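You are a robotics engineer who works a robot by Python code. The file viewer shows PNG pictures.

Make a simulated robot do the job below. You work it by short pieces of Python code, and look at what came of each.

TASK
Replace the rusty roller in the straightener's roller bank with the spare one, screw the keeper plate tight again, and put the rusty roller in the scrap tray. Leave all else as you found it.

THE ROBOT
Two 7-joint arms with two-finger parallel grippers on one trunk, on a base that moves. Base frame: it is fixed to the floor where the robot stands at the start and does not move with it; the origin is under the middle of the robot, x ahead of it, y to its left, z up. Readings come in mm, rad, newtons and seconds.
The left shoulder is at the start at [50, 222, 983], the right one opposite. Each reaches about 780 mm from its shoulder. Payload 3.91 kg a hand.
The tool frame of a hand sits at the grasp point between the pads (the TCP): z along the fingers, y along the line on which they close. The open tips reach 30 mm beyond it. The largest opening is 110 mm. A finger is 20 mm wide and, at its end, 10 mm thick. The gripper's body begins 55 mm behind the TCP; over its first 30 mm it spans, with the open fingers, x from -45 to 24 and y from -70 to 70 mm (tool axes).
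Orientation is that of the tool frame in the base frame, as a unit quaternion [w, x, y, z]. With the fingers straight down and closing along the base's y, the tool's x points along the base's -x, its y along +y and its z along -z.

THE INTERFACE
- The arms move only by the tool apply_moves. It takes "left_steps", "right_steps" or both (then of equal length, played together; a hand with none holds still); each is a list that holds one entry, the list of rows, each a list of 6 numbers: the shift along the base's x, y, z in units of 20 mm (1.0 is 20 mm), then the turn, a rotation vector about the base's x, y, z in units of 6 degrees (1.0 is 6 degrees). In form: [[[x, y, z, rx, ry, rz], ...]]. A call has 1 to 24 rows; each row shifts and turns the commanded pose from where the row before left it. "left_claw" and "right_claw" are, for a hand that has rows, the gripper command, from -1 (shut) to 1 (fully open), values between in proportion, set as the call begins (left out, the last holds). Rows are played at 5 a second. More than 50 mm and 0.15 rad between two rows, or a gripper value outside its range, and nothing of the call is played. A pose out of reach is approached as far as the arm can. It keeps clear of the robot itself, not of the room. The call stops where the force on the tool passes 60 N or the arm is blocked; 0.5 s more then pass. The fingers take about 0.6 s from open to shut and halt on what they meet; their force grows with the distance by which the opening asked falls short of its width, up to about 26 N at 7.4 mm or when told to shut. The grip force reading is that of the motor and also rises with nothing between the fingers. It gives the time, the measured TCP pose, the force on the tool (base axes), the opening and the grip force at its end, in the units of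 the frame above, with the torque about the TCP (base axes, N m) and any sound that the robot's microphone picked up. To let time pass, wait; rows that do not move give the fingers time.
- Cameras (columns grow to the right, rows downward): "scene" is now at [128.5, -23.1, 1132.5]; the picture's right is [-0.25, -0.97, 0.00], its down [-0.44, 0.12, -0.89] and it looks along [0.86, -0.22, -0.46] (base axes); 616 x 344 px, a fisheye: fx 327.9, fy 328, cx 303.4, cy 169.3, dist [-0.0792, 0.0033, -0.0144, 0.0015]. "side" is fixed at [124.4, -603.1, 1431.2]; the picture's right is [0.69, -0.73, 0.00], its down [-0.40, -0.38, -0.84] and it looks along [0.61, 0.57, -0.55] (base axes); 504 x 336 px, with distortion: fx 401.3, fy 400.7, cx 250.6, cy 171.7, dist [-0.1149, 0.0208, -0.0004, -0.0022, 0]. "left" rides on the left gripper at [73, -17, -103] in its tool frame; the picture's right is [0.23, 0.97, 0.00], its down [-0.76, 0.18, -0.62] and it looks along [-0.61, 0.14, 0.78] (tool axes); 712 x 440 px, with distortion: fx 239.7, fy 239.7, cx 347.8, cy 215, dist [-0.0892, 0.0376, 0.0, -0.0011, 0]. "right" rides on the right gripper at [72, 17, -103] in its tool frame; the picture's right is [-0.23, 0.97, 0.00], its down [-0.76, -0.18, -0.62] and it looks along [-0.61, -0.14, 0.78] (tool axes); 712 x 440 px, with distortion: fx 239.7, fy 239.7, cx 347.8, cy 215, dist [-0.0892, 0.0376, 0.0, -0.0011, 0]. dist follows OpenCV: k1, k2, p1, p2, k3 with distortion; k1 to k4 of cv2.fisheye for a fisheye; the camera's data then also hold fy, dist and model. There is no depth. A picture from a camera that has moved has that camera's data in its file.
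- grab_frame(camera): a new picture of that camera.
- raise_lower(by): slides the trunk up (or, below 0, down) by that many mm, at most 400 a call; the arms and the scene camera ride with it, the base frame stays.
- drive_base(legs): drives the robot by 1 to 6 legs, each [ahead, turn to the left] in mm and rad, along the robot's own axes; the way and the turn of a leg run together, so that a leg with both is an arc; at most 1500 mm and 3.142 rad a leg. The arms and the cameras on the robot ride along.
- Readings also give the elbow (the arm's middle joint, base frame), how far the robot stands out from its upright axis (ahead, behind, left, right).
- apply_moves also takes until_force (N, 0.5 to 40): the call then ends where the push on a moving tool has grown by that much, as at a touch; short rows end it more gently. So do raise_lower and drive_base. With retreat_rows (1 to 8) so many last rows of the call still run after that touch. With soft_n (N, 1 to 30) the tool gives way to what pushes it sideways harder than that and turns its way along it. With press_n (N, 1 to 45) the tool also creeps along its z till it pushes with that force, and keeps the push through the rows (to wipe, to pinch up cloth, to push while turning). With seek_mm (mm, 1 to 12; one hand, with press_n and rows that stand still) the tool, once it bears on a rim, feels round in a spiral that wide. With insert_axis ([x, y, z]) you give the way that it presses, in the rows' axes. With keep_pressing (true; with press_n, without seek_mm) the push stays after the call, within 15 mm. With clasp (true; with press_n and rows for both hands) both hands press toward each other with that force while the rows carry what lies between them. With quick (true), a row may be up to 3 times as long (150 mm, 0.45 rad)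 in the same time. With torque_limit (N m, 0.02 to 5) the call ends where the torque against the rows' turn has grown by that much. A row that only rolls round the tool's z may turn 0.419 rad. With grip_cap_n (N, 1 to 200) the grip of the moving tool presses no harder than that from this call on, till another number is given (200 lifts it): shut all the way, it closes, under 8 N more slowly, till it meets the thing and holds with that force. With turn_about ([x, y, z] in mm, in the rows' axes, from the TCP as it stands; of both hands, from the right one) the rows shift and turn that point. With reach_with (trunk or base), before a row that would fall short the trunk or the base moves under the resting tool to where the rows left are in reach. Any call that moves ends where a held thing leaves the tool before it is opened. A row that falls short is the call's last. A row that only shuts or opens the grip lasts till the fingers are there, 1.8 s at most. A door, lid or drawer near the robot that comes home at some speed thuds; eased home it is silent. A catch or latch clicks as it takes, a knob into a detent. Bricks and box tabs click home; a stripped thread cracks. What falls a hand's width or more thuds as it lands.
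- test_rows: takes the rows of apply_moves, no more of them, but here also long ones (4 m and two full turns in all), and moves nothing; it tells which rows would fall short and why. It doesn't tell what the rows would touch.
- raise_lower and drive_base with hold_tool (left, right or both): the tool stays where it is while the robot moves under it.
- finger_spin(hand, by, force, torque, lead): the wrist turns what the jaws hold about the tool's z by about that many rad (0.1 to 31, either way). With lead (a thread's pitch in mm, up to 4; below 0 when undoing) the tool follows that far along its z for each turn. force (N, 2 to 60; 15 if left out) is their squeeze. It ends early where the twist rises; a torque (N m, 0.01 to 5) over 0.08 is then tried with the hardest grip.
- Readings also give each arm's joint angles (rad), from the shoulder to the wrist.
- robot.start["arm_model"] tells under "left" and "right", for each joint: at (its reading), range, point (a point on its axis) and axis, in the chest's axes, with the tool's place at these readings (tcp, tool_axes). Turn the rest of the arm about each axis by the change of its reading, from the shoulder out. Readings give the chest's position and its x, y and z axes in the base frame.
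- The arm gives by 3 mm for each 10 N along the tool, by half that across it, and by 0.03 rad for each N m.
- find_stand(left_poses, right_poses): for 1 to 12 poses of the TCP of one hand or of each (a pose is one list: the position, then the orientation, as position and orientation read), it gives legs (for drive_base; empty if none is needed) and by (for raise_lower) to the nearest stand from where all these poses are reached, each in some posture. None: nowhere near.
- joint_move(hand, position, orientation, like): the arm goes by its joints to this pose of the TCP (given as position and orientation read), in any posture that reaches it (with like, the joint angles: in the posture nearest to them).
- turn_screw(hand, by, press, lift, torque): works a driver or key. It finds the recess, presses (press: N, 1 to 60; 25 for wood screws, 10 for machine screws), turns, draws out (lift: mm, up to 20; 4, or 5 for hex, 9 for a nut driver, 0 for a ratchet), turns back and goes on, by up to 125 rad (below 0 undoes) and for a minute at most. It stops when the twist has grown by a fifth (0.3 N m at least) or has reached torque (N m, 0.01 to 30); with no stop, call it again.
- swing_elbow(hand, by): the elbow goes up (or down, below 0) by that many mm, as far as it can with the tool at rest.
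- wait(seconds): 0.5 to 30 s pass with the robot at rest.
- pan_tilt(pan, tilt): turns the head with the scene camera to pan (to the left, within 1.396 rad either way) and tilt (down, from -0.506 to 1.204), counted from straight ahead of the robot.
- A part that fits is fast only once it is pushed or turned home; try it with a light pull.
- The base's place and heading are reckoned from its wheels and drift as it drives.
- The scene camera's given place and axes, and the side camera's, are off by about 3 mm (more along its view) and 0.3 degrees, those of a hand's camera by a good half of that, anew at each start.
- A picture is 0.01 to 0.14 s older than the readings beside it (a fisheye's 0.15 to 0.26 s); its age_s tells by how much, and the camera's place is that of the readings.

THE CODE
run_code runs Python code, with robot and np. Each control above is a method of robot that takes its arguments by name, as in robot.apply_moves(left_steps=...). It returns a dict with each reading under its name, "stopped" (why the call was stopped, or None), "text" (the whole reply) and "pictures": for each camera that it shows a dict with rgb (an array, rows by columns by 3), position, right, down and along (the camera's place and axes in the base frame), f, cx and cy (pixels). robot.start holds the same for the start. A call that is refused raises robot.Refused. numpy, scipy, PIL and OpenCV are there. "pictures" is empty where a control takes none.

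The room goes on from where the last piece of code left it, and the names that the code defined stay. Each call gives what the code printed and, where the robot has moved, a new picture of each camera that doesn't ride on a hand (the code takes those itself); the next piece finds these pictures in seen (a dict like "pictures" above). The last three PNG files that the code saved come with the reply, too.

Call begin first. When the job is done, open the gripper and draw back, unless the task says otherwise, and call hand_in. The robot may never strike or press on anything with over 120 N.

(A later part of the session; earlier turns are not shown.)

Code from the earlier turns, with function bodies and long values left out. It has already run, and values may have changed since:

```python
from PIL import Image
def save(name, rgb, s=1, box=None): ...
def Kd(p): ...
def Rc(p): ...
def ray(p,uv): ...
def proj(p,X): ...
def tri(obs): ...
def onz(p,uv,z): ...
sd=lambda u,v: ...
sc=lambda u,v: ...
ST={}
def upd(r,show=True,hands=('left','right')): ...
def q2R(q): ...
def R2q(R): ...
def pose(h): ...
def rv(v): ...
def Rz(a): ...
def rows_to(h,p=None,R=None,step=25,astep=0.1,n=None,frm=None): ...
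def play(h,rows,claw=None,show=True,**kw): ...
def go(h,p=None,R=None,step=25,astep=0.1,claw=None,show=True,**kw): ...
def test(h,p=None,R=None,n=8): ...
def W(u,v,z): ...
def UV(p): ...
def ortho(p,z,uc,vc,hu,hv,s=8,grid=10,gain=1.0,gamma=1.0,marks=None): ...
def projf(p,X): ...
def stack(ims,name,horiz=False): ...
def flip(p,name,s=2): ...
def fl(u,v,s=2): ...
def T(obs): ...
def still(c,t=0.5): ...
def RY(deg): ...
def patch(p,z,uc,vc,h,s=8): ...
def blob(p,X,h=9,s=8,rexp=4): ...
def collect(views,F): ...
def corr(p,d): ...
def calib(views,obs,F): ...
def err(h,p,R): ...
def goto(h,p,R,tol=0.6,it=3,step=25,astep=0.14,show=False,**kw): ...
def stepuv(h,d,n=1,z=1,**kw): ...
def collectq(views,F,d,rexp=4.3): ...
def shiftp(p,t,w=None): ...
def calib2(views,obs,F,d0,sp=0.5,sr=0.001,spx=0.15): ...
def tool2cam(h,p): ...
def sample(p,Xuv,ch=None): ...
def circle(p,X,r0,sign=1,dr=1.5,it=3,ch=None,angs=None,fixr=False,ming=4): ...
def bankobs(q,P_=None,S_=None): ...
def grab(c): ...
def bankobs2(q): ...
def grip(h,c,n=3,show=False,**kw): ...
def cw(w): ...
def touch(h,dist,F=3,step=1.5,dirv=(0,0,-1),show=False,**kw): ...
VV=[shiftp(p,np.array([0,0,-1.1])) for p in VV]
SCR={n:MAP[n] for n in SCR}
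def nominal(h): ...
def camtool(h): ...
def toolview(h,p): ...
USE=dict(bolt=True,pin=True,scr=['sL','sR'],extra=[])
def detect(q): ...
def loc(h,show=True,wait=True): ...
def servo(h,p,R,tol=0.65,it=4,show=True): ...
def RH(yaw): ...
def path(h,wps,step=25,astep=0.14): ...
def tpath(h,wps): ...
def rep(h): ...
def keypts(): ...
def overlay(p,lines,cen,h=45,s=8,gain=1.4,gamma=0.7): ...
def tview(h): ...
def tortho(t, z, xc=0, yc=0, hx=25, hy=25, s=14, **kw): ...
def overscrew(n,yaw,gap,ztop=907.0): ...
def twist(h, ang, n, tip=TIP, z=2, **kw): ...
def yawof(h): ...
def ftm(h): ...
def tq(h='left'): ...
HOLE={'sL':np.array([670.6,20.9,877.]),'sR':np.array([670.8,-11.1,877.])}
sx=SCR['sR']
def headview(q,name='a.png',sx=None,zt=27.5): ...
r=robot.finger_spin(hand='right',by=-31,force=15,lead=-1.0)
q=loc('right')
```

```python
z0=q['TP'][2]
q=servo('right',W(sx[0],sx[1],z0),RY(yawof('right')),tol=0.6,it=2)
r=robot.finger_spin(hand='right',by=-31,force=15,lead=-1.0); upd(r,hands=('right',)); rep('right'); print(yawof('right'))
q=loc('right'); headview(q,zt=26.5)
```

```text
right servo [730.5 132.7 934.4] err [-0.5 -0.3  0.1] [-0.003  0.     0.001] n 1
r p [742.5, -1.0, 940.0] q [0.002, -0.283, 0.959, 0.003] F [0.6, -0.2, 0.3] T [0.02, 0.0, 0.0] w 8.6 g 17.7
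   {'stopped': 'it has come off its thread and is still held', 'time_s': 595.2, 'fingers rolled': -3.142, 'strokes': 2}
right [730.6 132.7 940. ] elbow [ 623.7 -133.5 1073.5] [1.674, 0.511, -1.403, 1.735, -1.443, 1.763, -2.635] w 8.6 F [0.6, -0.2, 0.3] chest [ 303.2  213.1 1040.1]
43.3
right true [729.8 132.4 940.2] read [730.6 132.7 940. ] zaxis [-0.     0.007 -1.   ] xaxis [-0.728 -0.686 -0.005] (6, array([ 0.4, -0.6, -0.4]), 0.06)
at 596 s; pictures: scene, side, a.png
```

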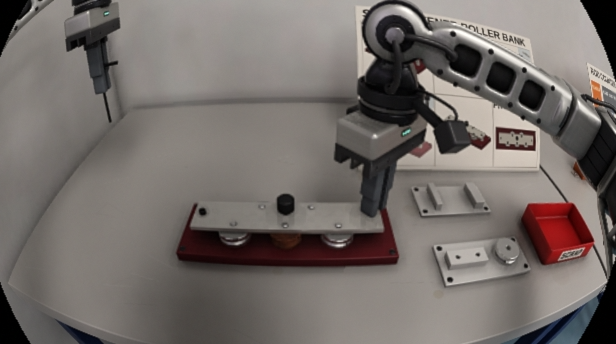

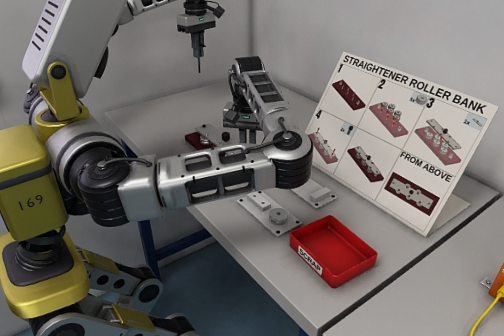

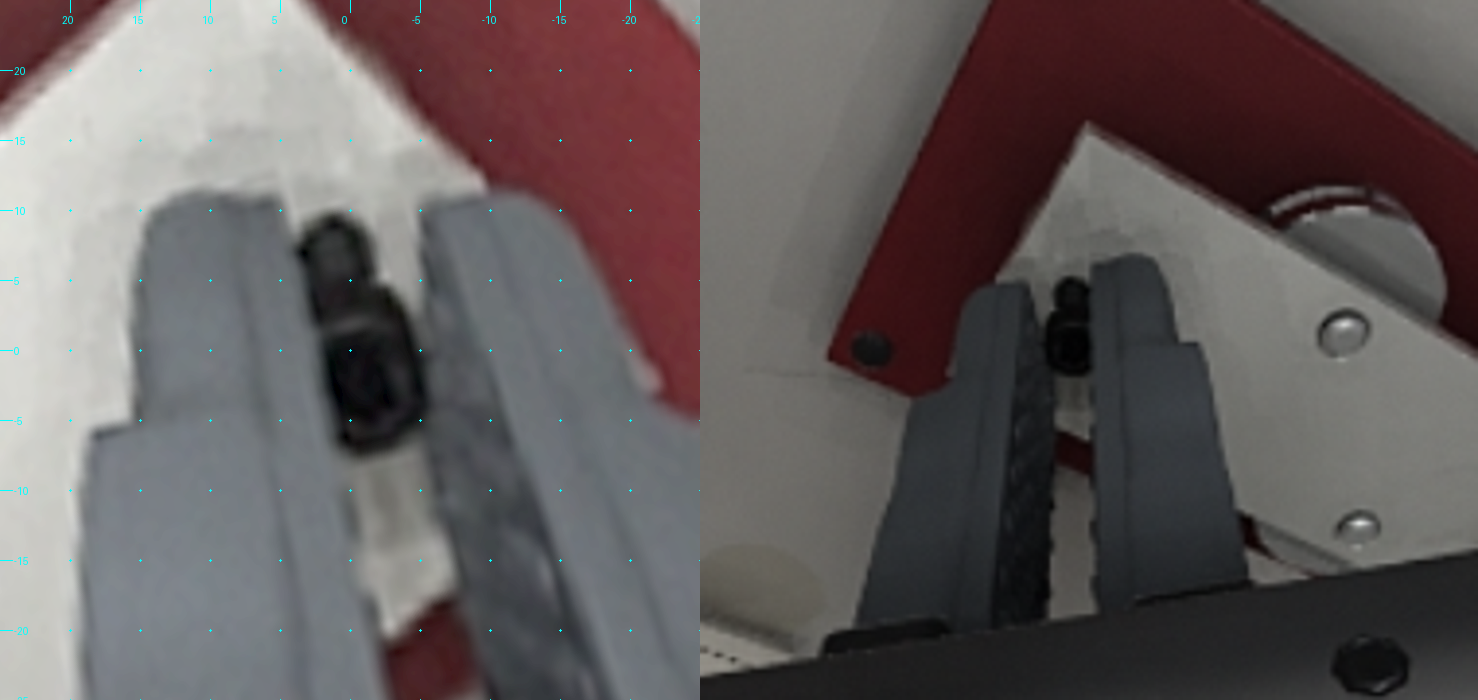

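```python
grip('right',-1,3,grip_cap_n=200); print(ST['right_width'],ST['right_grasp_force'])
r=touch('right',16,F=5,step=2,dirv=(0,0,1)); rep('right')
stepuv('right',[0,0,25],n=3)
q=loc('right'); SCRV=[q]
sc_=grab('scene')
go('right',W(690,70,975),RY(0),show=False); q=loc('right'); SCRV.append(q)
headview(q,zt=38); save('b.png',sc_['rgb'],8,(330,140,430,240))
```

```text
8.6 17.6
right [730.7 133.4 956.8] elbow [ 626.7 -130.5 1080.6] [1.7, 0.504, -1.384, 1.717, -1.419, 1.791, -2.637] w 8.6 F [0.6, -0.4, 0.1] chest [ 303.2  213.1 1040.2]
right true [729.4 132.  979.8] read [730.7 131.9 980.3] zaxis [ 0.001  0.008 -1.   ] xaxis [-0.727 -0.686 -0.006] (5, array([ 0.3, -0.2, -0.1]), 0.05)
right true [688.8  69.9 975.8] read [689.4  70.  975.6] zaxis [ 0.003  0.001 -1.   ] xaxis [-1.    -0.004 -0.003] (8, array([ 0. , -0.2,  0.6]), 0.08)
at 602 s; pictures: scene, side, a.png, b.png
```

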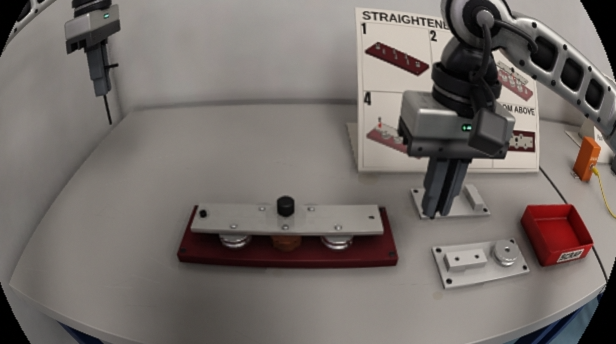

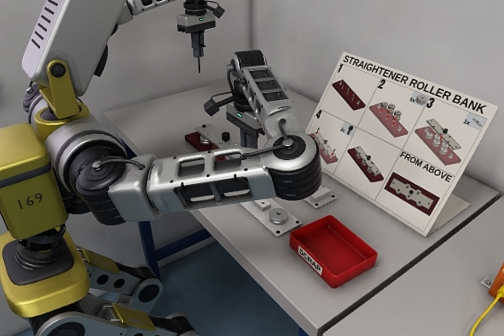

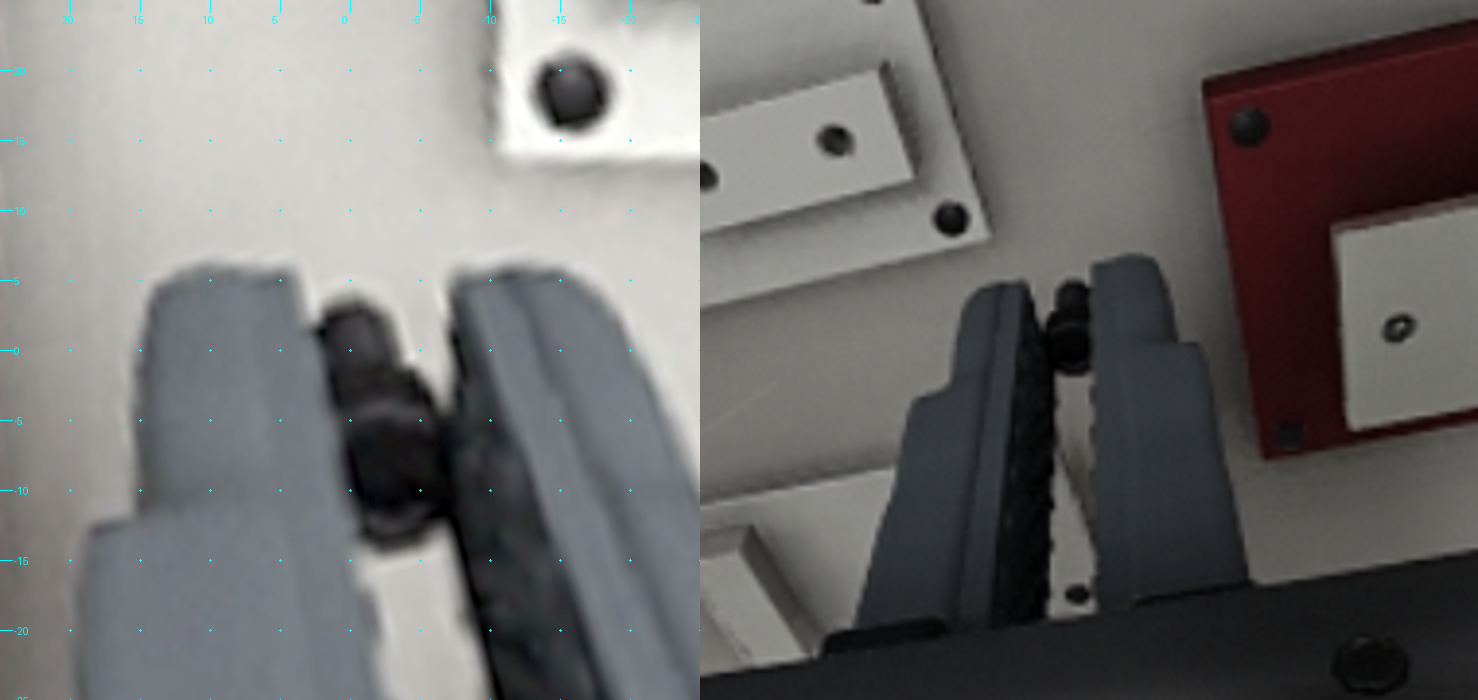

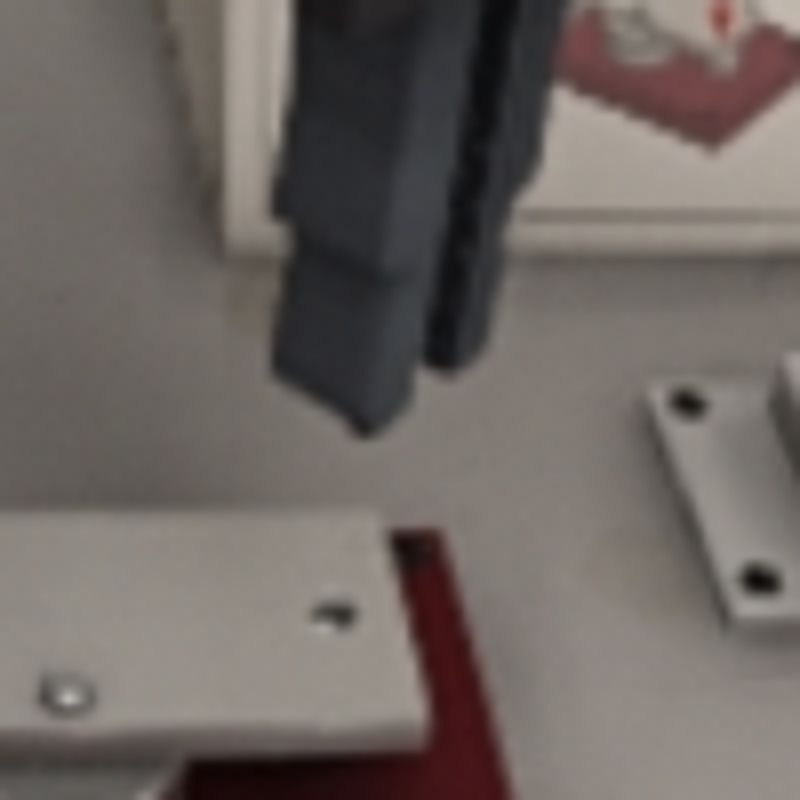

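```python
OFFR=np.array([0.0,-0.6,0])
def aim(X,z,R,off=None): 
    o=OFFR if off is None else np.array(off); d=R@np.array([o[0],o[1],0]); return W(X[0],X[1],z)-np.array([d[0],d[1],0])
USE.update(scr=['sL'])
H=HOLE['sR']; R=RY(0)
go('right',aim(H,950,R),R,show=False); go('right',aim(H,923,R),R,step=8,show=False)
q=servo('right',aim(H,923,R),R,tol=0.55,it=5)
im=ortho(q,877,H[0],H[1],20,20,14,grid=5,marks=[(H[0],H[1],3.3)],gain=1.3)
r=touch('right',20,F=2.5,step=0.9); rep('right'); q=loc('right')
stack([im,ortho(q,877,H[0],H[1],20,20,14,grid=5,marks=[(H[0],H[1],3.3)],gain=1.3)],'a.png',True)
```

```text
right servo [670.6 -10.2 923.2] err [ 0.2 -0.3 -0.2] [-0.002  0.004  0.002] n 3
STOPPED stopped in row 20 (right hand): the force on the tool changed by as much as was asked; the commanded pose now lies on the row's line, as far along as the tool got
right [672.4 -10.3 907.9] elbow [ 522.9 -253.2 1063.6] [1.7, 1.061, -1.513, 2.126, -1.429, 1.679, -2.047] w 8.6 F [-0.4, 0.1, 0.2] chest [ 302.9  213.3 1041.9]
right true [671.3  -9.9 907.9] read [672.5 -10.3 908. ] zaxis [ 0.005  0.002 -1.   ] xaxis [-1.     0.003 -0.005] (5, array([-0. ,  0.4, -1.2]), 0.04)
at 614 s; pictures: scene, side, a.png
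```

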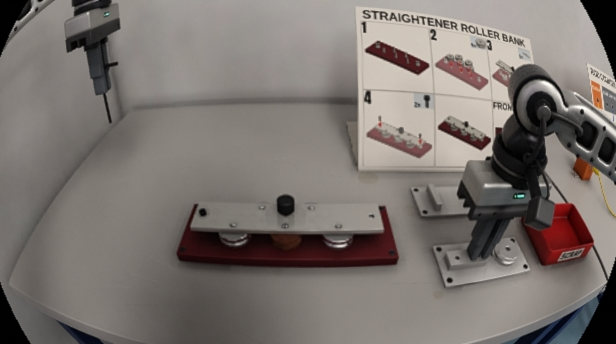

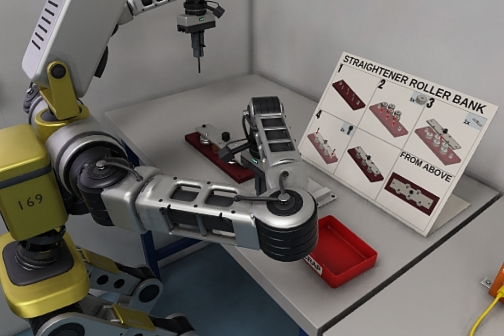

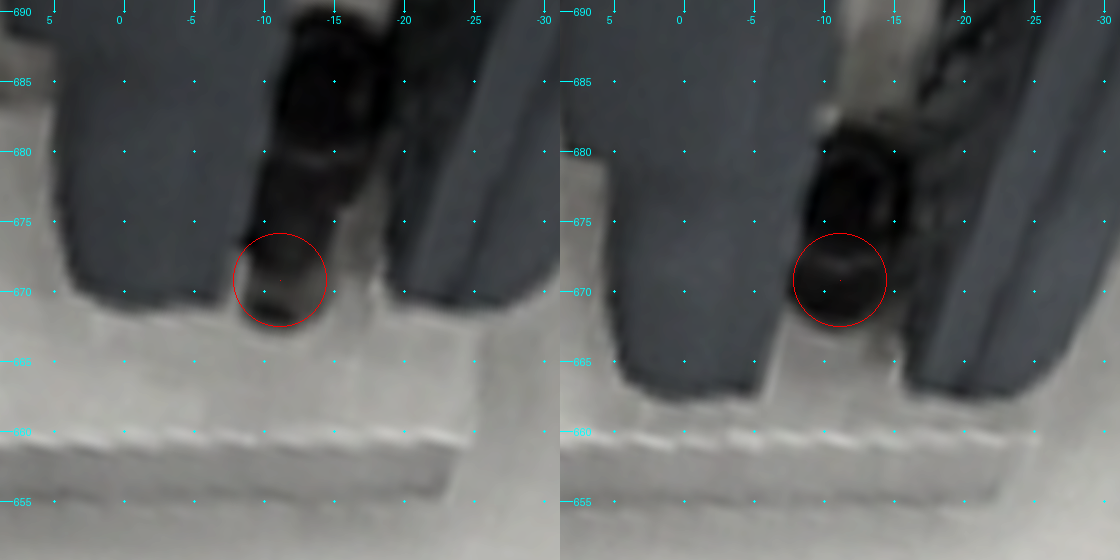

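```python
PARK={'sR':(q['TP'].copy(),q['TR'].copy())}
grip('right',cw(20),3); stepuv('right',[0,0,10],n=3); stepuv('right',[0,0,25],n=2)
q=loc('right'); im=ortho(q,882,H[0],H[1],20,20,14,grid=5,marks=[(H[0],H[1],5)],gain=1.3)
go('right',W(690,60,1000),RY(-45),show=False)
sx=SCR['sL']
go('right',W(sx[0],sx[1]-60,1000),RY(-90),show=False); rep('right')
go('right',W(sx[0],sx[1],975),RY(-90),show=False); rep('right'); rep('left')
R=RY(-90)
q=servo('right',aim(sx,955,R),R,tol=0.55,it=5)
stack([im,ortho(q,904.3,sx[0],sx[1],20,20,14,grid=5,marks=[(sx[0],sx[1],5)])],'a.png',True)
```

```text
right true [670.8  -9.9 942.5] read [671.4  -9.2 942.5] zaxis [ 0.004  0.002 -1.   ] xaxis [-1.     0.003 -0.004] (7, array([-0.8, -0.1, -1. ]), 0.08)
right [728.6 289.6 999.3] elbow [ 634.7   15.9 1151.1] [1.95, -0.005, -1.571, 1.258, -1.211, 1.684, -0.272] w 19.7 F [0.1, -0.6, 0.5] chest [ 302.9  213.2 1041.4]
right [727.1 346.7 975.9] elbow [ 627.2   76.5 1137.2] [1.909, -0.208, -1.595, 1.042, -1.239, 1.655, -0.29] w 19.7 F [-0.1, -0.3, -0.7] chest [ 302.8  213.2 1041.4]
left [ 819.2  519.3 1078.8] elbow [ 556.   597.  1180.3] [2.19, 0.621, -1.922, 1.028, -1.155, 1.852, -1.037] w 4.5 F [0.7, 0.2, -0.9] chest [ 302.8  213.2 1041.4]
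right servo [729.2 348.2 955.1] err [-0.2  0.5 -0.1] [0.002 0.002 0.001] n 4
at 627 s; pictures: scene, side, a.png
```

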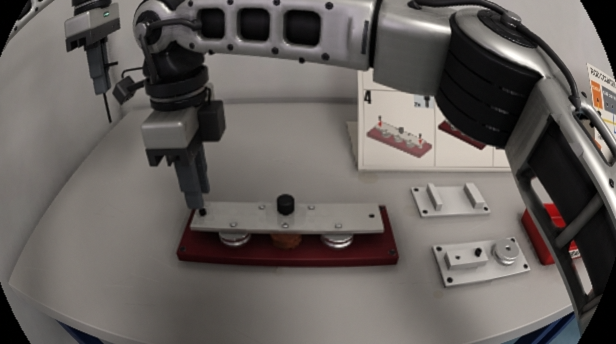

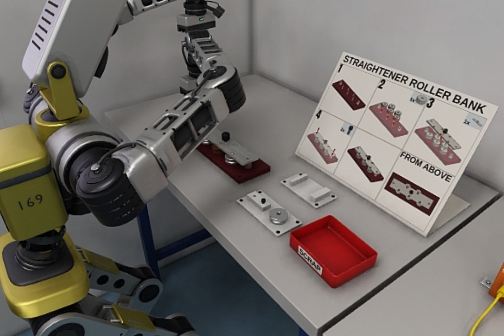

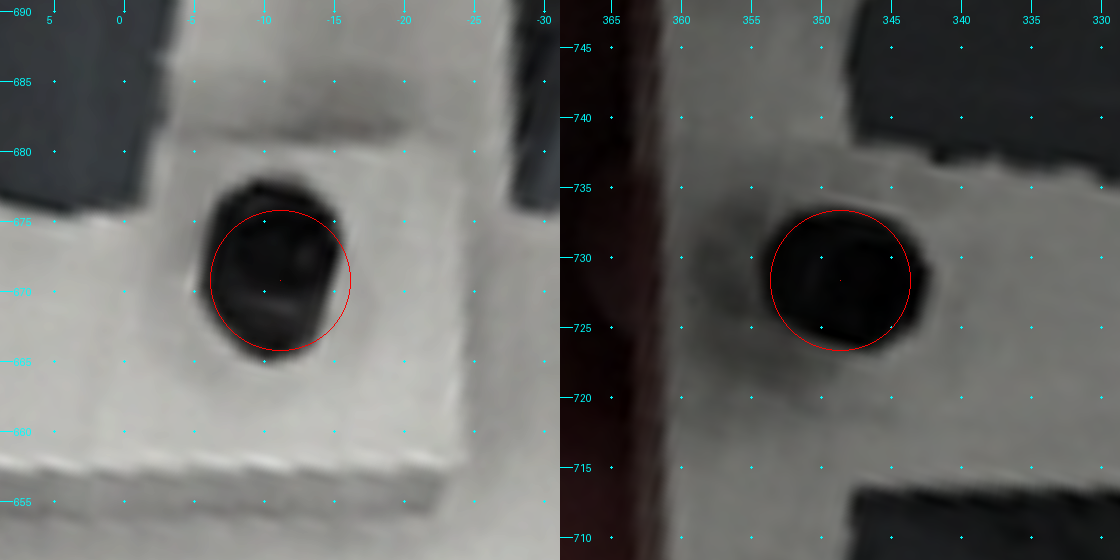

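```python
USE.update(scr=[])
stepuv('right',[0,0,-17],n=5)
r=touch('right',12,F=2,step=0.8); rep('right')
stepuv('right',[0,0,1],z=2); q=loc('right')
im=tortho(toolview('right',q),q['TP'][2]-904.3,0,0,25,25,gain=1.6,gamma=.7); im.save('b.png')
```

```text
STOPPED stopped in row 12 (right hand): the force on the tool changed by as much as was asked; the commanded pose now lies on the row's line, as far along as the tool got
right [730.5 349.7 930.9] elbow [ 632.4   80.2 1110.8] [1.831, -0.211, -1.648, 1.072, -1.286, 1.581, -0.278] w 19.7 F [0.7, -0.3, -0.3] chest [ 302.2  213.5 1040. ]
right true [729.7 349.9 932.2] read [730.6 349.4 932.1] zaxis [ 0.001 -0.002 -1.   ] xaxis [ 0.002  1.    -0.002] (1, array([ 0.1,  0.8, -0.7]), 0.02)
at 633 s; pictures: scene, side, b.png
```

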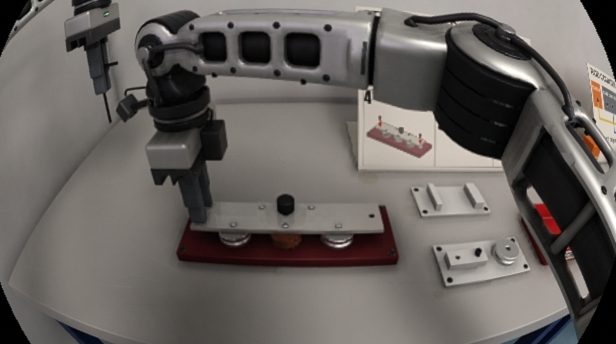

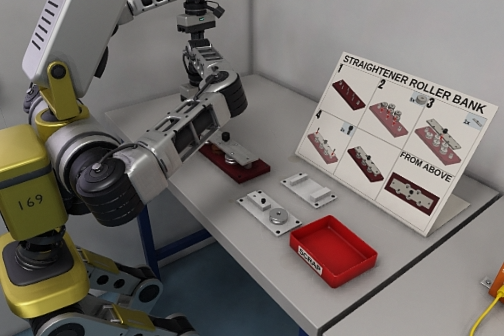

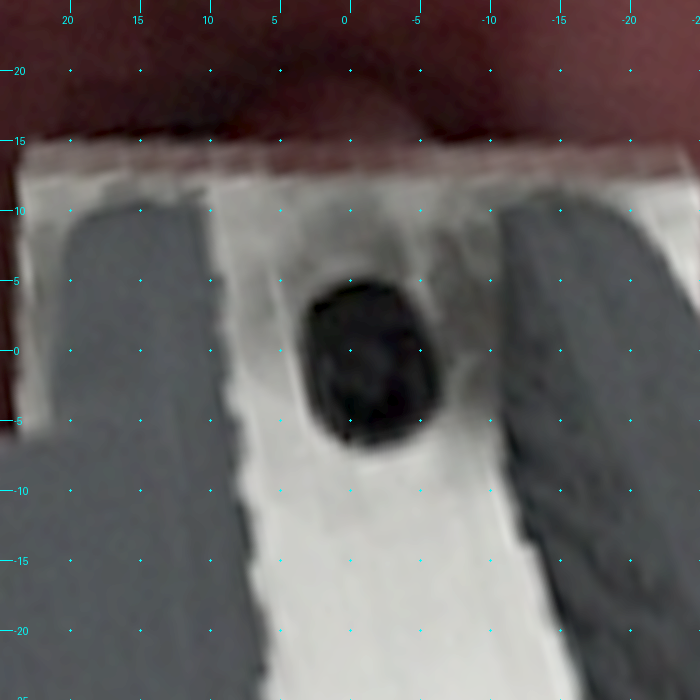

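```python
stepuv('right',[-1,-1,0],z=2); q=loc('right')
im0=tortho(toolview('right',q),q['TP'][2]-904.3,0,0,25,25,gain=1.6,gamma=.7)
r=robot.finger_spin(hand='right',by=-14,force=15,lead=-1.0); upd(r,hands=('right',)); rep('right'); print(yawof('right'))
q=loc('right'); stack([im0,tortho(toolview('right',q),27.5,0,0,25,25,gain=1.6,gamma=.7)],'a.png',True)
```

```text
right true [729.1 349.4 932.8] read [729.3 349.3 932.8] zaxis [ 0.001 -0.001 -1.   ] xaxis [ 0.003  1.    -0.001] (1, array([-1. ,  1.2, -0.4]), 0.04)
r p [780.8, 212.5, 934.1] q [0.004, 0.157, 0.988, 0.002] F [0.6, -0.2, 0.1] T [0.01, -0.01, -0.03] w 15.7 g 0.2
   {'time_s': 688.0, 'fingers rolled': -13.998, 'strokes': 6}
right [729.8 349.6 934.1] elbow [ 641.5   73.7 1093.2] [1.744, -0.197, -1.506, 1.096, -1.44, 1.669, -1.684] w 15.7 F [0.6, -0.2, 0.1] chest [ 302.2  213.5 1040.1]
-7.7
right true [728.  348.8 933.3] read [729.8 349.6 934.1] zaxis [ 0.008  0.003 -1.   ] xaxis [-0.991  0.133 -0.007] (6, array([-0.4,  0.2, -0.7]), 0.1)
at 689 s; pictures: scene, side, a.png
```

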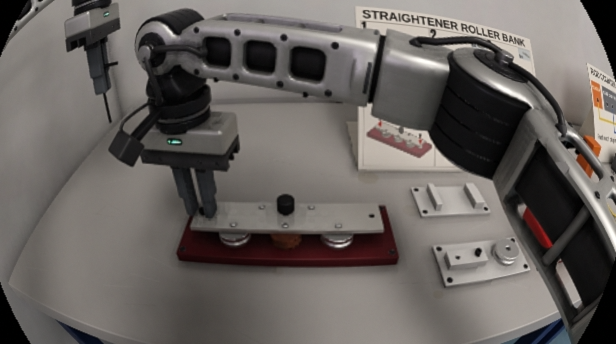

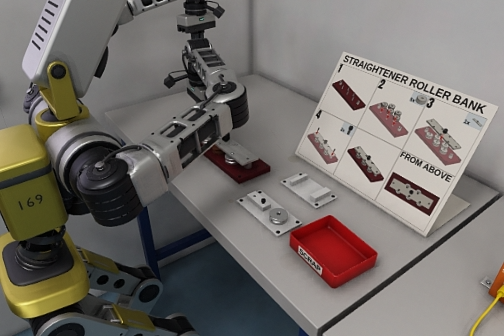

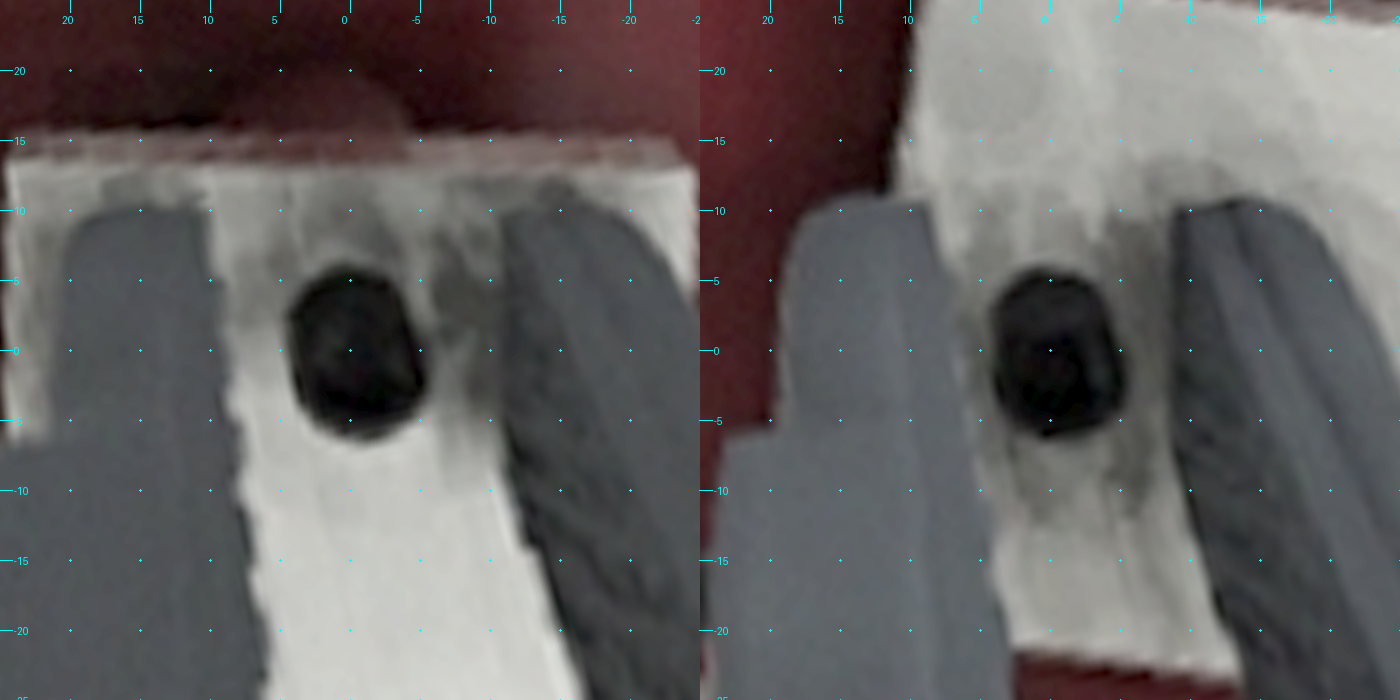

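```python
R=RY(yawof('right')); q=servo('right',aim(sx,932.6,R,(0,-0.3)),R,tol=0.6,it=2)
for k in range(2):
    r=robot.finger_spin(hand='right',by=-14,force=15,lead=-1.0); upd(r,hands=('right',)); rep('right'); print(yawof('right'))
    q=loc('right')
    if r['stopped']: break
    R=RY(yawof('right')); q=servo('right',aim(sx,q['TP'][2],R,(0,-0.3)),R,tol=0.6,it=2)
headview(q,zt=26.5)
```

```text
right servo [728.8 349.2 932.9] err [-0.4 -0.3 -0.3] [-0.004  0.001 -0.001] n 2
r p [780.2, 210.4, 935.6] q [0.005, 0.846, 0.533, 0.004] F [0.1, -0.2, 0.6] T [0.01, 0.0, 0.01] w 15.8 g 0.2
   {'time_s': 751.6, 'fingers rolled': -13.998, 'strokes': 6}
right [729.6 347.4 935.6] elbow [ 638.    76.5 1099.3] [1.777, -0.201, -1.548, 1.091, -1.395, 1.644, 0.014] w 15.8 F [0.1, -0.2, 0.6] chest [ 302.2  213.5 1040.1]
-105.2
right true [728.6 349.  935.4] read [729.6 347.3 935.6] zaxis [ 0.011 -0.002 -1.   ] xaxis [0.265 0.964 0.001] (2, array([ 0.2,  0.3, -0.5]), 0.1)
right servo [729.  349.7 935.8] err [-0.3 -1.2 -0.4] [-0.     0.003  0.003] n 2
r p [780.8, 212.0, 939.8] q [-0.001, -0.296, 0.955, 0.002] F [0.3, -0.2, -0.2] T [0.01, -0.01, -0.02] w 8.7 g 18.1
   {'stopped': 'it has come off its thread and is still held', 'time_s': 762.1, 'fingers rolled': -2.618, 'strokes': 2}
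right [729.9 349.1 939.8] elbow [ 636.4   76.6 1088.3] [1.728, -0.208, -1.461, 1.07, -1.466, 1.712, -2.611] w 8.7 F [0.3, -0.2, -0.2] chest [ 302.2  213.5 1040.1]
44.8
right true [727.6 348.5 940. ] read [729.8 349.1 939.7] zaxis [-0.004  0.001 -1.   ] xaxis [-0.709 -0.706  0.002] (4, array([-0.3,  0.3,  0.2]), 0.12)
at 763 s; pictures: scene, side, a.png
```

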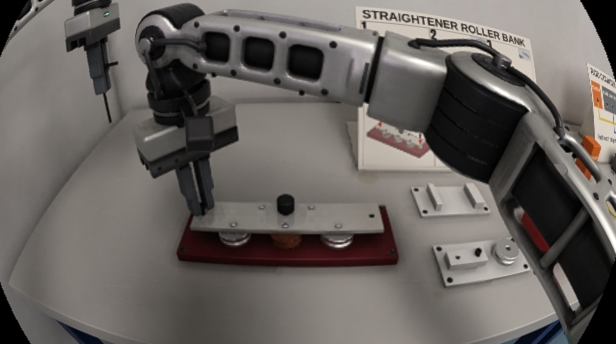

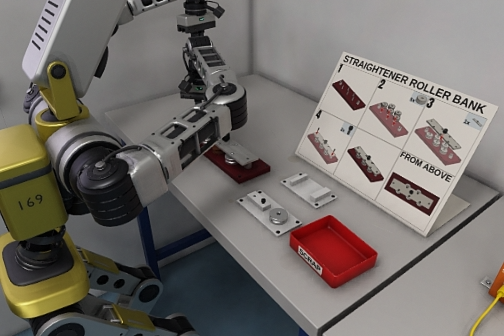

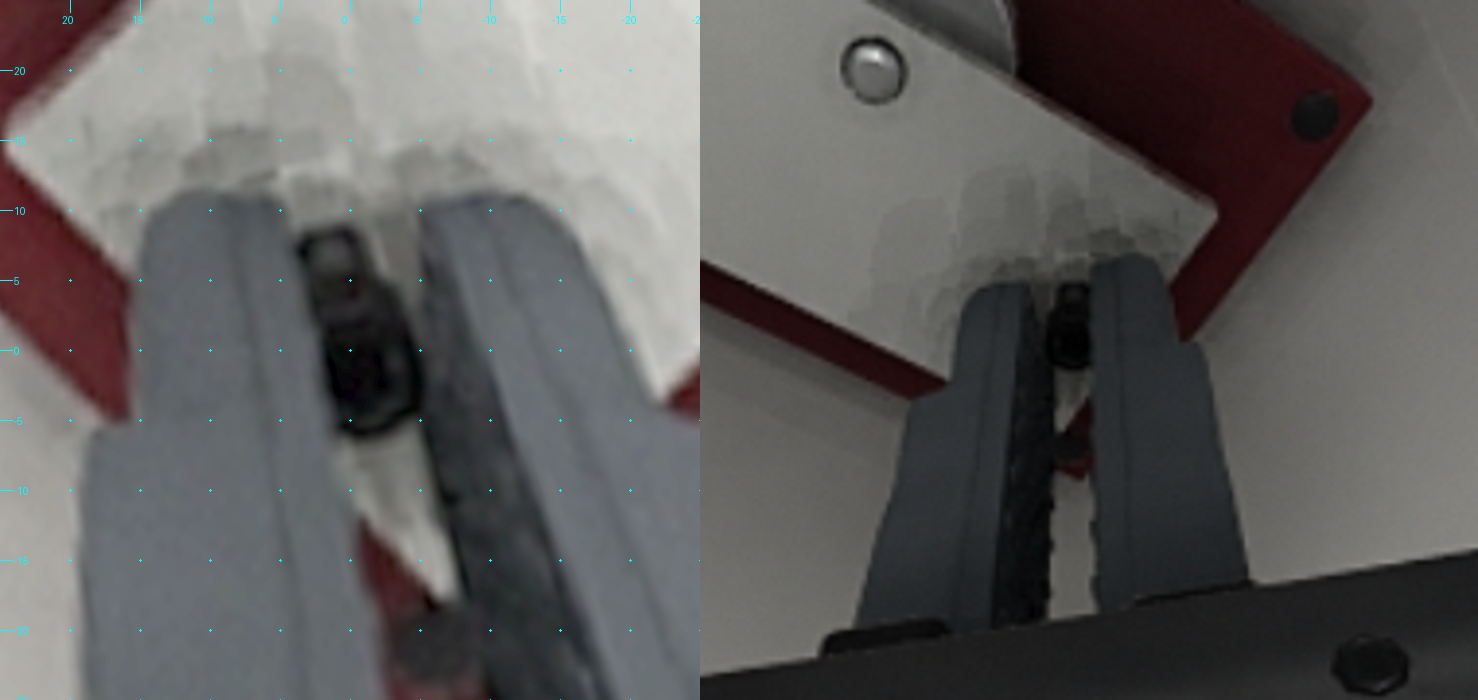

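```python
grip('right',-1,3,grip_cap_n=200); print(ST['right_width'],ST['right_grasp_force'])
r=touch('right',16,F=5,step=2,dirv=(0,0,1)); rep('right')
stepuv('right',[0,0,40],n=3)
go('right',W(690,75,995),RY(0),show=False); go('right',W(690,70,975),RY(0),show=False); q=loc('right'); SCRV.append(q)
im0=tortho(toolview('right',q),38,0,0,20,20,gain=1.6,gamma=.7)
H=HOLE['sL']; R=RY(0)
go('right',aim(H,950,R),R,show=False); go('right',aim(H,925,R),R,step=8,show=False)
q=servo('right',aim(H,925,R),R,tol=0.55,it=5)
stack([im0,ortho(q,877,H[0],H[1],20,20,14,grid=5,marks=[(H[0],H[1],3.3)],gain=1.3)],'a.png',True)
```

```text
8.7 18.3
right [729.7 348.  954.8] elbow [ 637.7   79.6 1097. ] [1.758, -0.215, -1.443, 1.045, -1.452, 1.738, -2.623] w 8.7 F [0.2, 0.6, -1.0] chest [ 302.2  213.5 1040.1]
right true [688.3  69.8 974.6] read [689.2  70.4 974.7] zaxis [-0.005 -0.003 -1.   ] xaxis [-1.    -0.002  0.005] (9, array([-1.2,  0.3,  0.1]), 0.08)
right servo [670.2  21.7 924.8] err [ 0.4 -0.2  0.2] [0.001 0.003 0.004] n 1
at 774 s; pictures: scene, side, a.png
```

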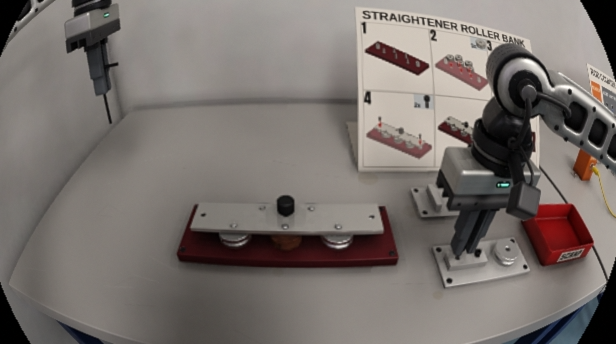

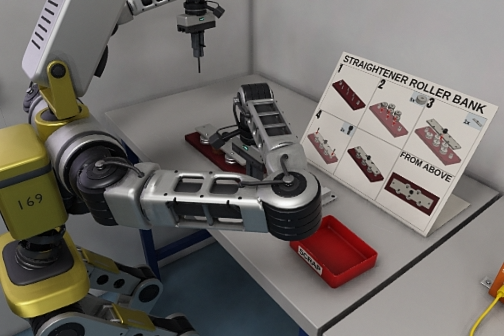

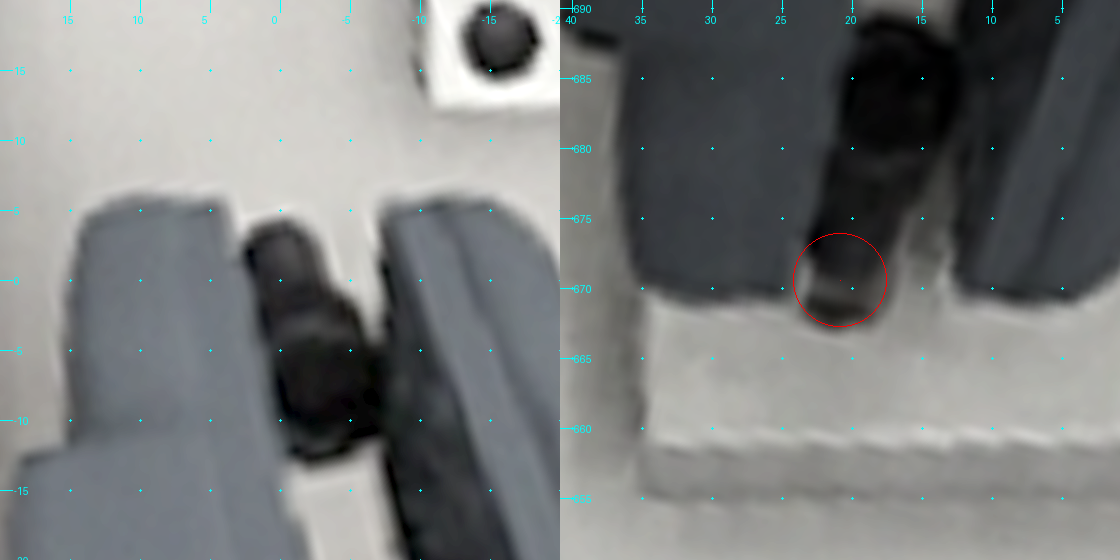

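```python
r=touch('right',21,F=2.5,step=0.9); rep('right'); q=loc('right')
if q['TP'][2]<911:
    PARK['sL']=(q['TP'].copy(),q['TR'].copy())
    grip('right',cw(18),3); stepuv('right',[0,0,10],n=3); stepuv('right',[0,0,30],n=2)
    grip('right',cw(44),3)
    go('right',W(700,10,960),RY(0),show=False)
    q=loc('right'); ortho(q,882,670,5,25,45,14,grid=5,gain=1.3).save('a.png')
    go('right',W(720,120,1000),RY(0),show=False)
    KV=[]
    for (u,v,z,yw) in [(760,240,990,0),(729,230,990,-90),(700,240,990,-180)]:
        go('right',W(u,v,z),RY(yw),astep=0.14,show=False); KV.append(loc('right'))
    stack([ortho(q,921,729,240,22,22,11,grid=5,gain=2,gamma=.7) for q in KV],'b.png',True)
```

```text
STOPPED stopped in row 21 (right hand): the force on the tool changed by as much as was asked; the commanded pose now lies on the row's line, as far along as the tool got
right [670.8  20.4 910.2] elbow [ 548.4 -240.9 1066.6] [1.696, 0.963, -1.506, 2.122, -1.422, 1.674, -1.951] w 8.7 F [0.5, -1.2, -0.4] chest [ 302.3  212.7 1042.3]
right true [670.3  20.4 909.3] read [670.8  20.4 910.2] zaxis [ 0.001 -0.001 -1.   ] xaxis [-1.     0.004 -0.001] (5, array([ 0.6,  0.6, -1.3]), 0.03)
right true [698.8  11.5 960.6] read [700.3  11.4 961.5] zaxis [ 0.    -0.009 -1.   ] xaxis [-1.     0.005 -0.   ] (6, array([ 0.9,  0.3, -0.7]), 0.08)
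right true [760.1 239.5 990.7] read [761.9 239.4 990.3] zaxis [-0.     0.002 -1.   ] xaxis [-1.     0.002  0.   ] (10, array([-0.1,  0.8, -0.3]), 0.06)
right true [728.7 230.3 988.3] read [729.2 231.1 988. ] zaxis [-0.    -0.003 -1.   ] xaxis [-0.001  1.    -0.003] (4, array([-0.2,  0.2,  0.2]), 0.06)
right true [697.9 237.4 992.5] read [699.3 239.2 991.9] zaxis [-0.002  0.001 -1.   ] xaxis [ 1.    -0.002 -0.002] (7, array([ 0.5, -1.3, -0.8]), 0.06)
at 795 s; pictures: scene, side, a.png, b.png
```

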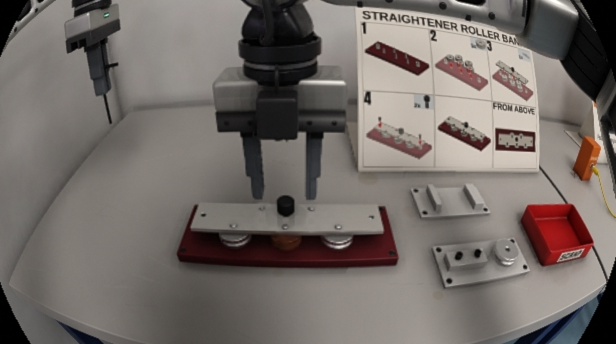

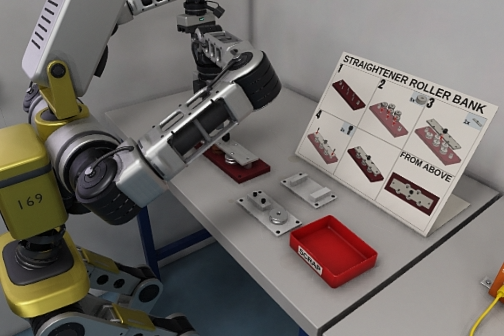

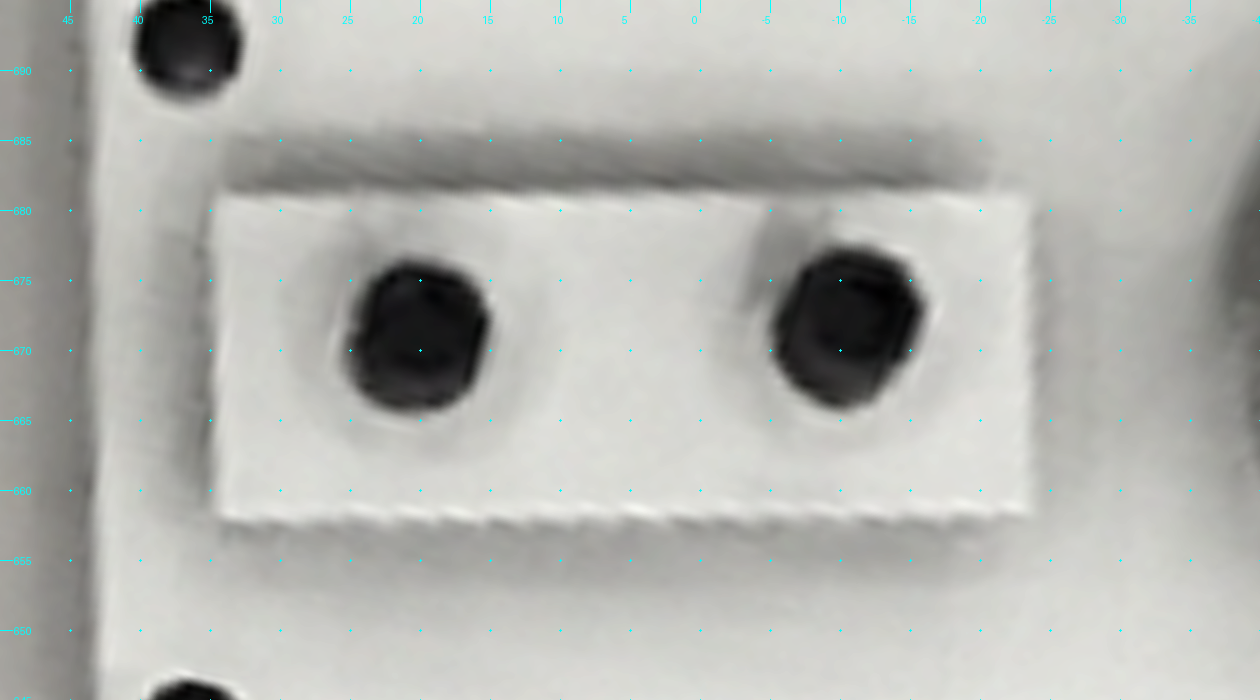

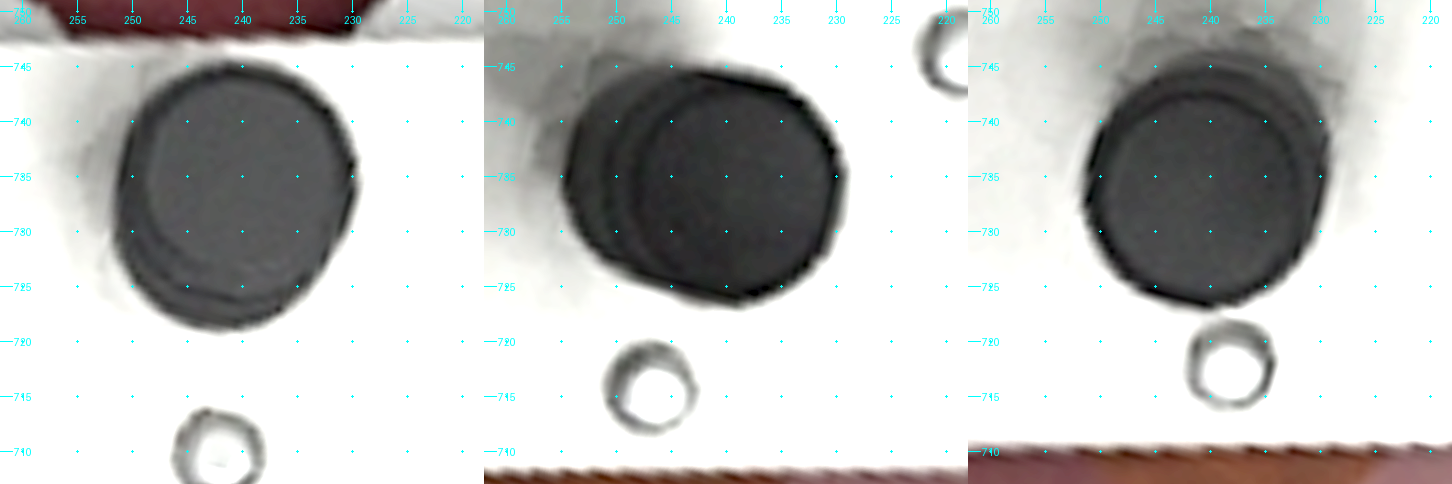

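```python
stack([ortho(q,877,729,240,60,155,4.5,gain=1.8,gamma=.8) for q in (KV[0],KV[2],VV[9])],'a.png')
```

```text
at 795 s; pictures: a.png
```

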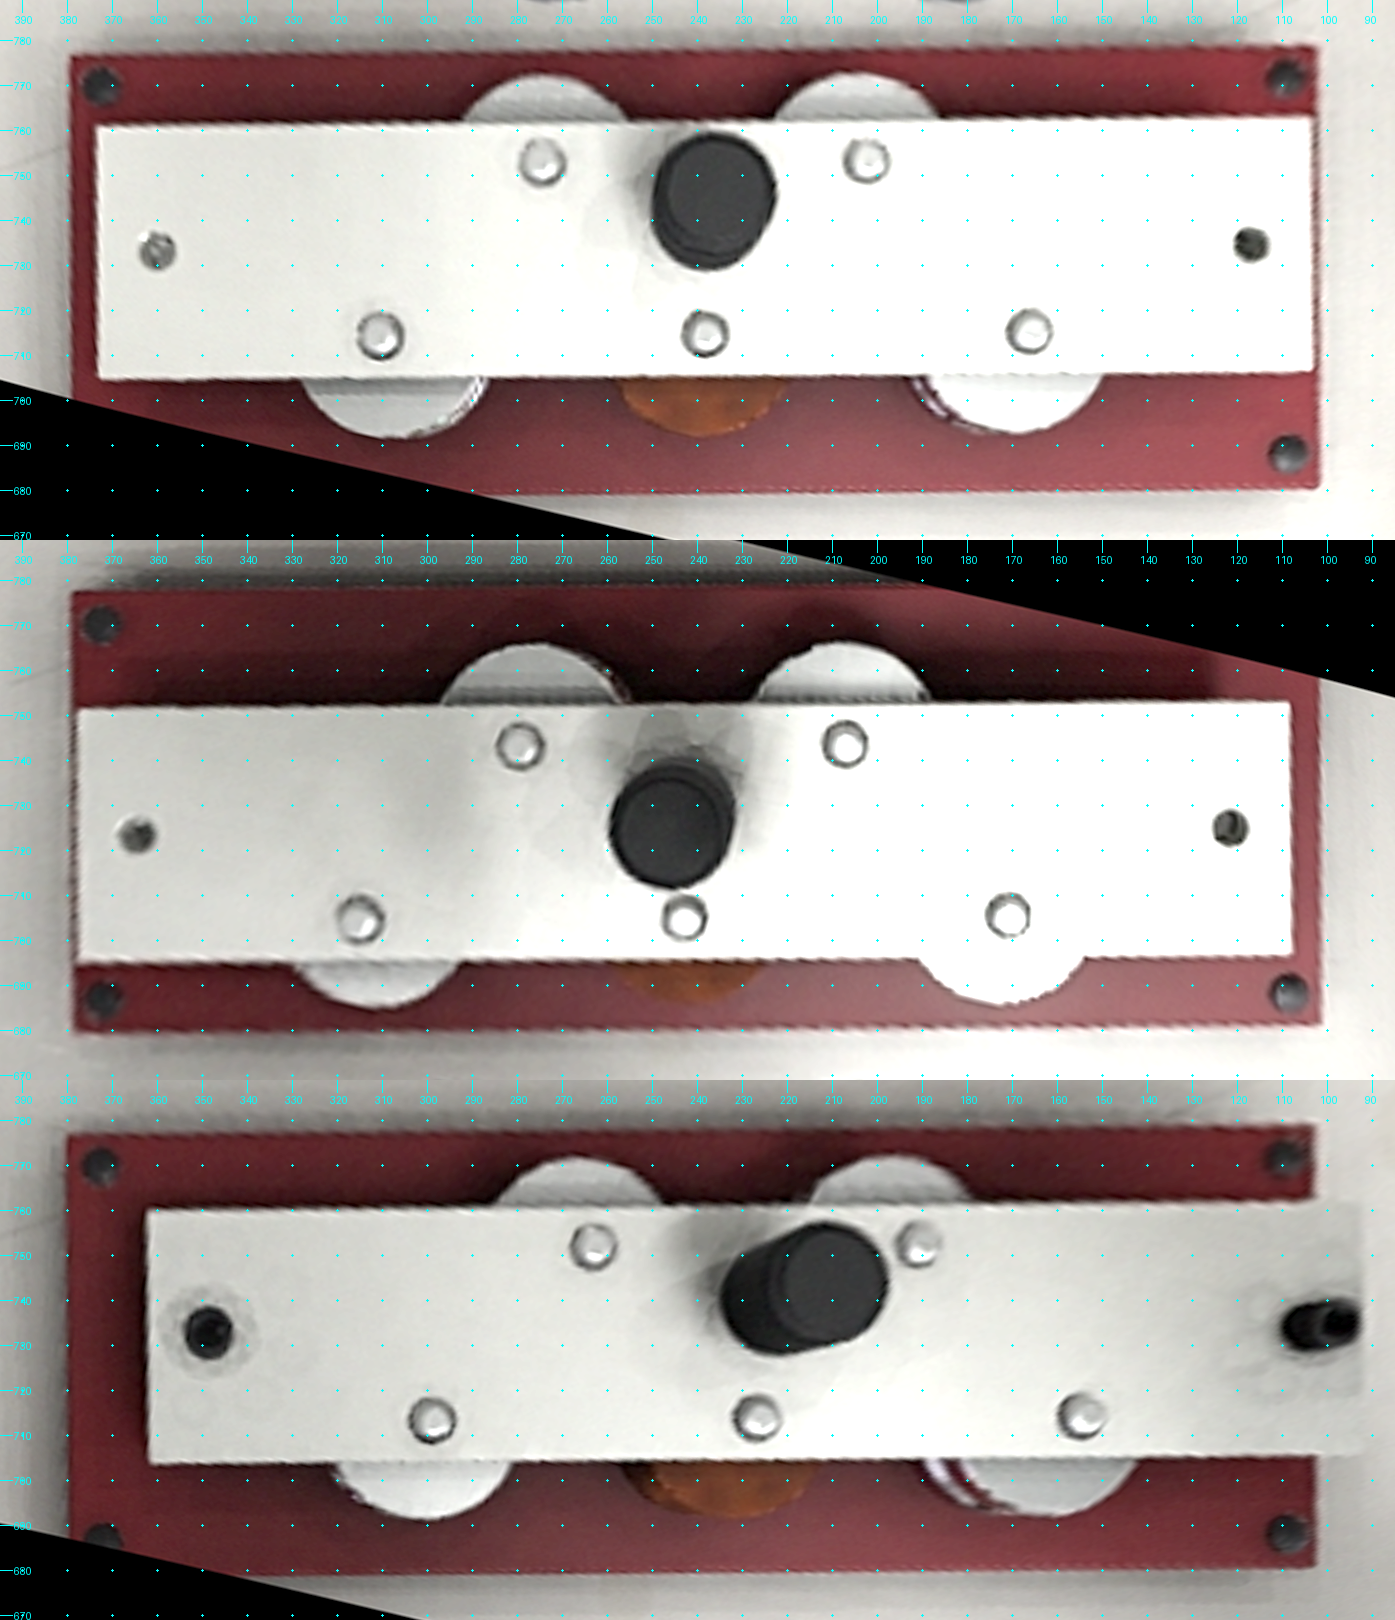

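```python
BB=dict(bBL=[770,372.6,877],bBR=[771.7,109.2,877],bFR=[688.3,108.8,877],bFL=[686.8,372.2,877])
def bbobs(q,BB_=None):
    out=[]
    for n,X in (BB_ or BB).items():
        c=circle(q,X,4.2,1,1.8,ch=(1,-0.7,-0.3),ming=3)
        if c and c[1][3]<0.2 and abs(c[1][2]-4.2)<0.45 and c[1][4]>0.8: out.append((n,np.array(X,float),c[0]))
    return out
allv=KV+VV[5:]+SCRV
for n in BB:
    ob=[(q,o[2]) for q in allv for o in bbobs(q) if o[0]==n]
    X,e=tri(ob); print(n,UV(X),e); BB[n]=UV(X)
USE['extra']=[bbobs]
KNOB=np.array([734.2,240.4,925.])
R=RY(0); grip('right',cw(40),2)
go('right',W(720,240,990),RY(-90),astep=0.14,show=False)
go('right',aim(KNOB,975,R),R,astep=0.14,show=False)
q=servo('right',aim(KNOB,965,R),R,tol=0.55,it=4)
r=go('right',aim(KNOB,934,R),R,step=3,until_force=4,show=False)
q=servo('right',aim(KNOB,934,R),R,tol=0.55,it=4); q=loc('right')
stack([tortho(toolview('right',q),q['TP'][2]-925,0,0,25,35,gain=1.6,gamma=.7)],'a.png'); flip(q,'b.png')
```

```text
bBL [770.1 372.9 876.3] [0.1, 0.1, 0.1, 0.1, 0.2, 0.3, 0.1, 0.1]
bBR [771.9 108.5 876.3] [0.2, 0.0, 0.2, 0.2, 0.2, 0.2, 0.1]
bFR [688.  108.1 876.3] [0.1, 0.1, 0.2, 0.2, 0.1, 0.1, 0.0, 0.0, 0.1, 0.0, 0.1, 0.1]
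bFL [685.9 372.4 876. ] [0.1, 0.0, 0.1]
right servo [733.5 241.5 965.6] err [ 0.7 -0.5 -0.6] [0.002 0.006 0.   ] n 4
right servo [734.6 240.8 934.4] err [-0.4  0.2 -0.4] [ 0.002 -0.003 -0.   ] n 2
right true [734.6 240.8 934.4] read [735.8 241.1 934.8] zaxis [-0.003 -0.002 -1.   ] xaxis [-1.    -0.     0.003] (9, array([-0.4,  1. , -0.2]), 0.07)
at 812 s; pictures: scene, side, a.png, b.png
```

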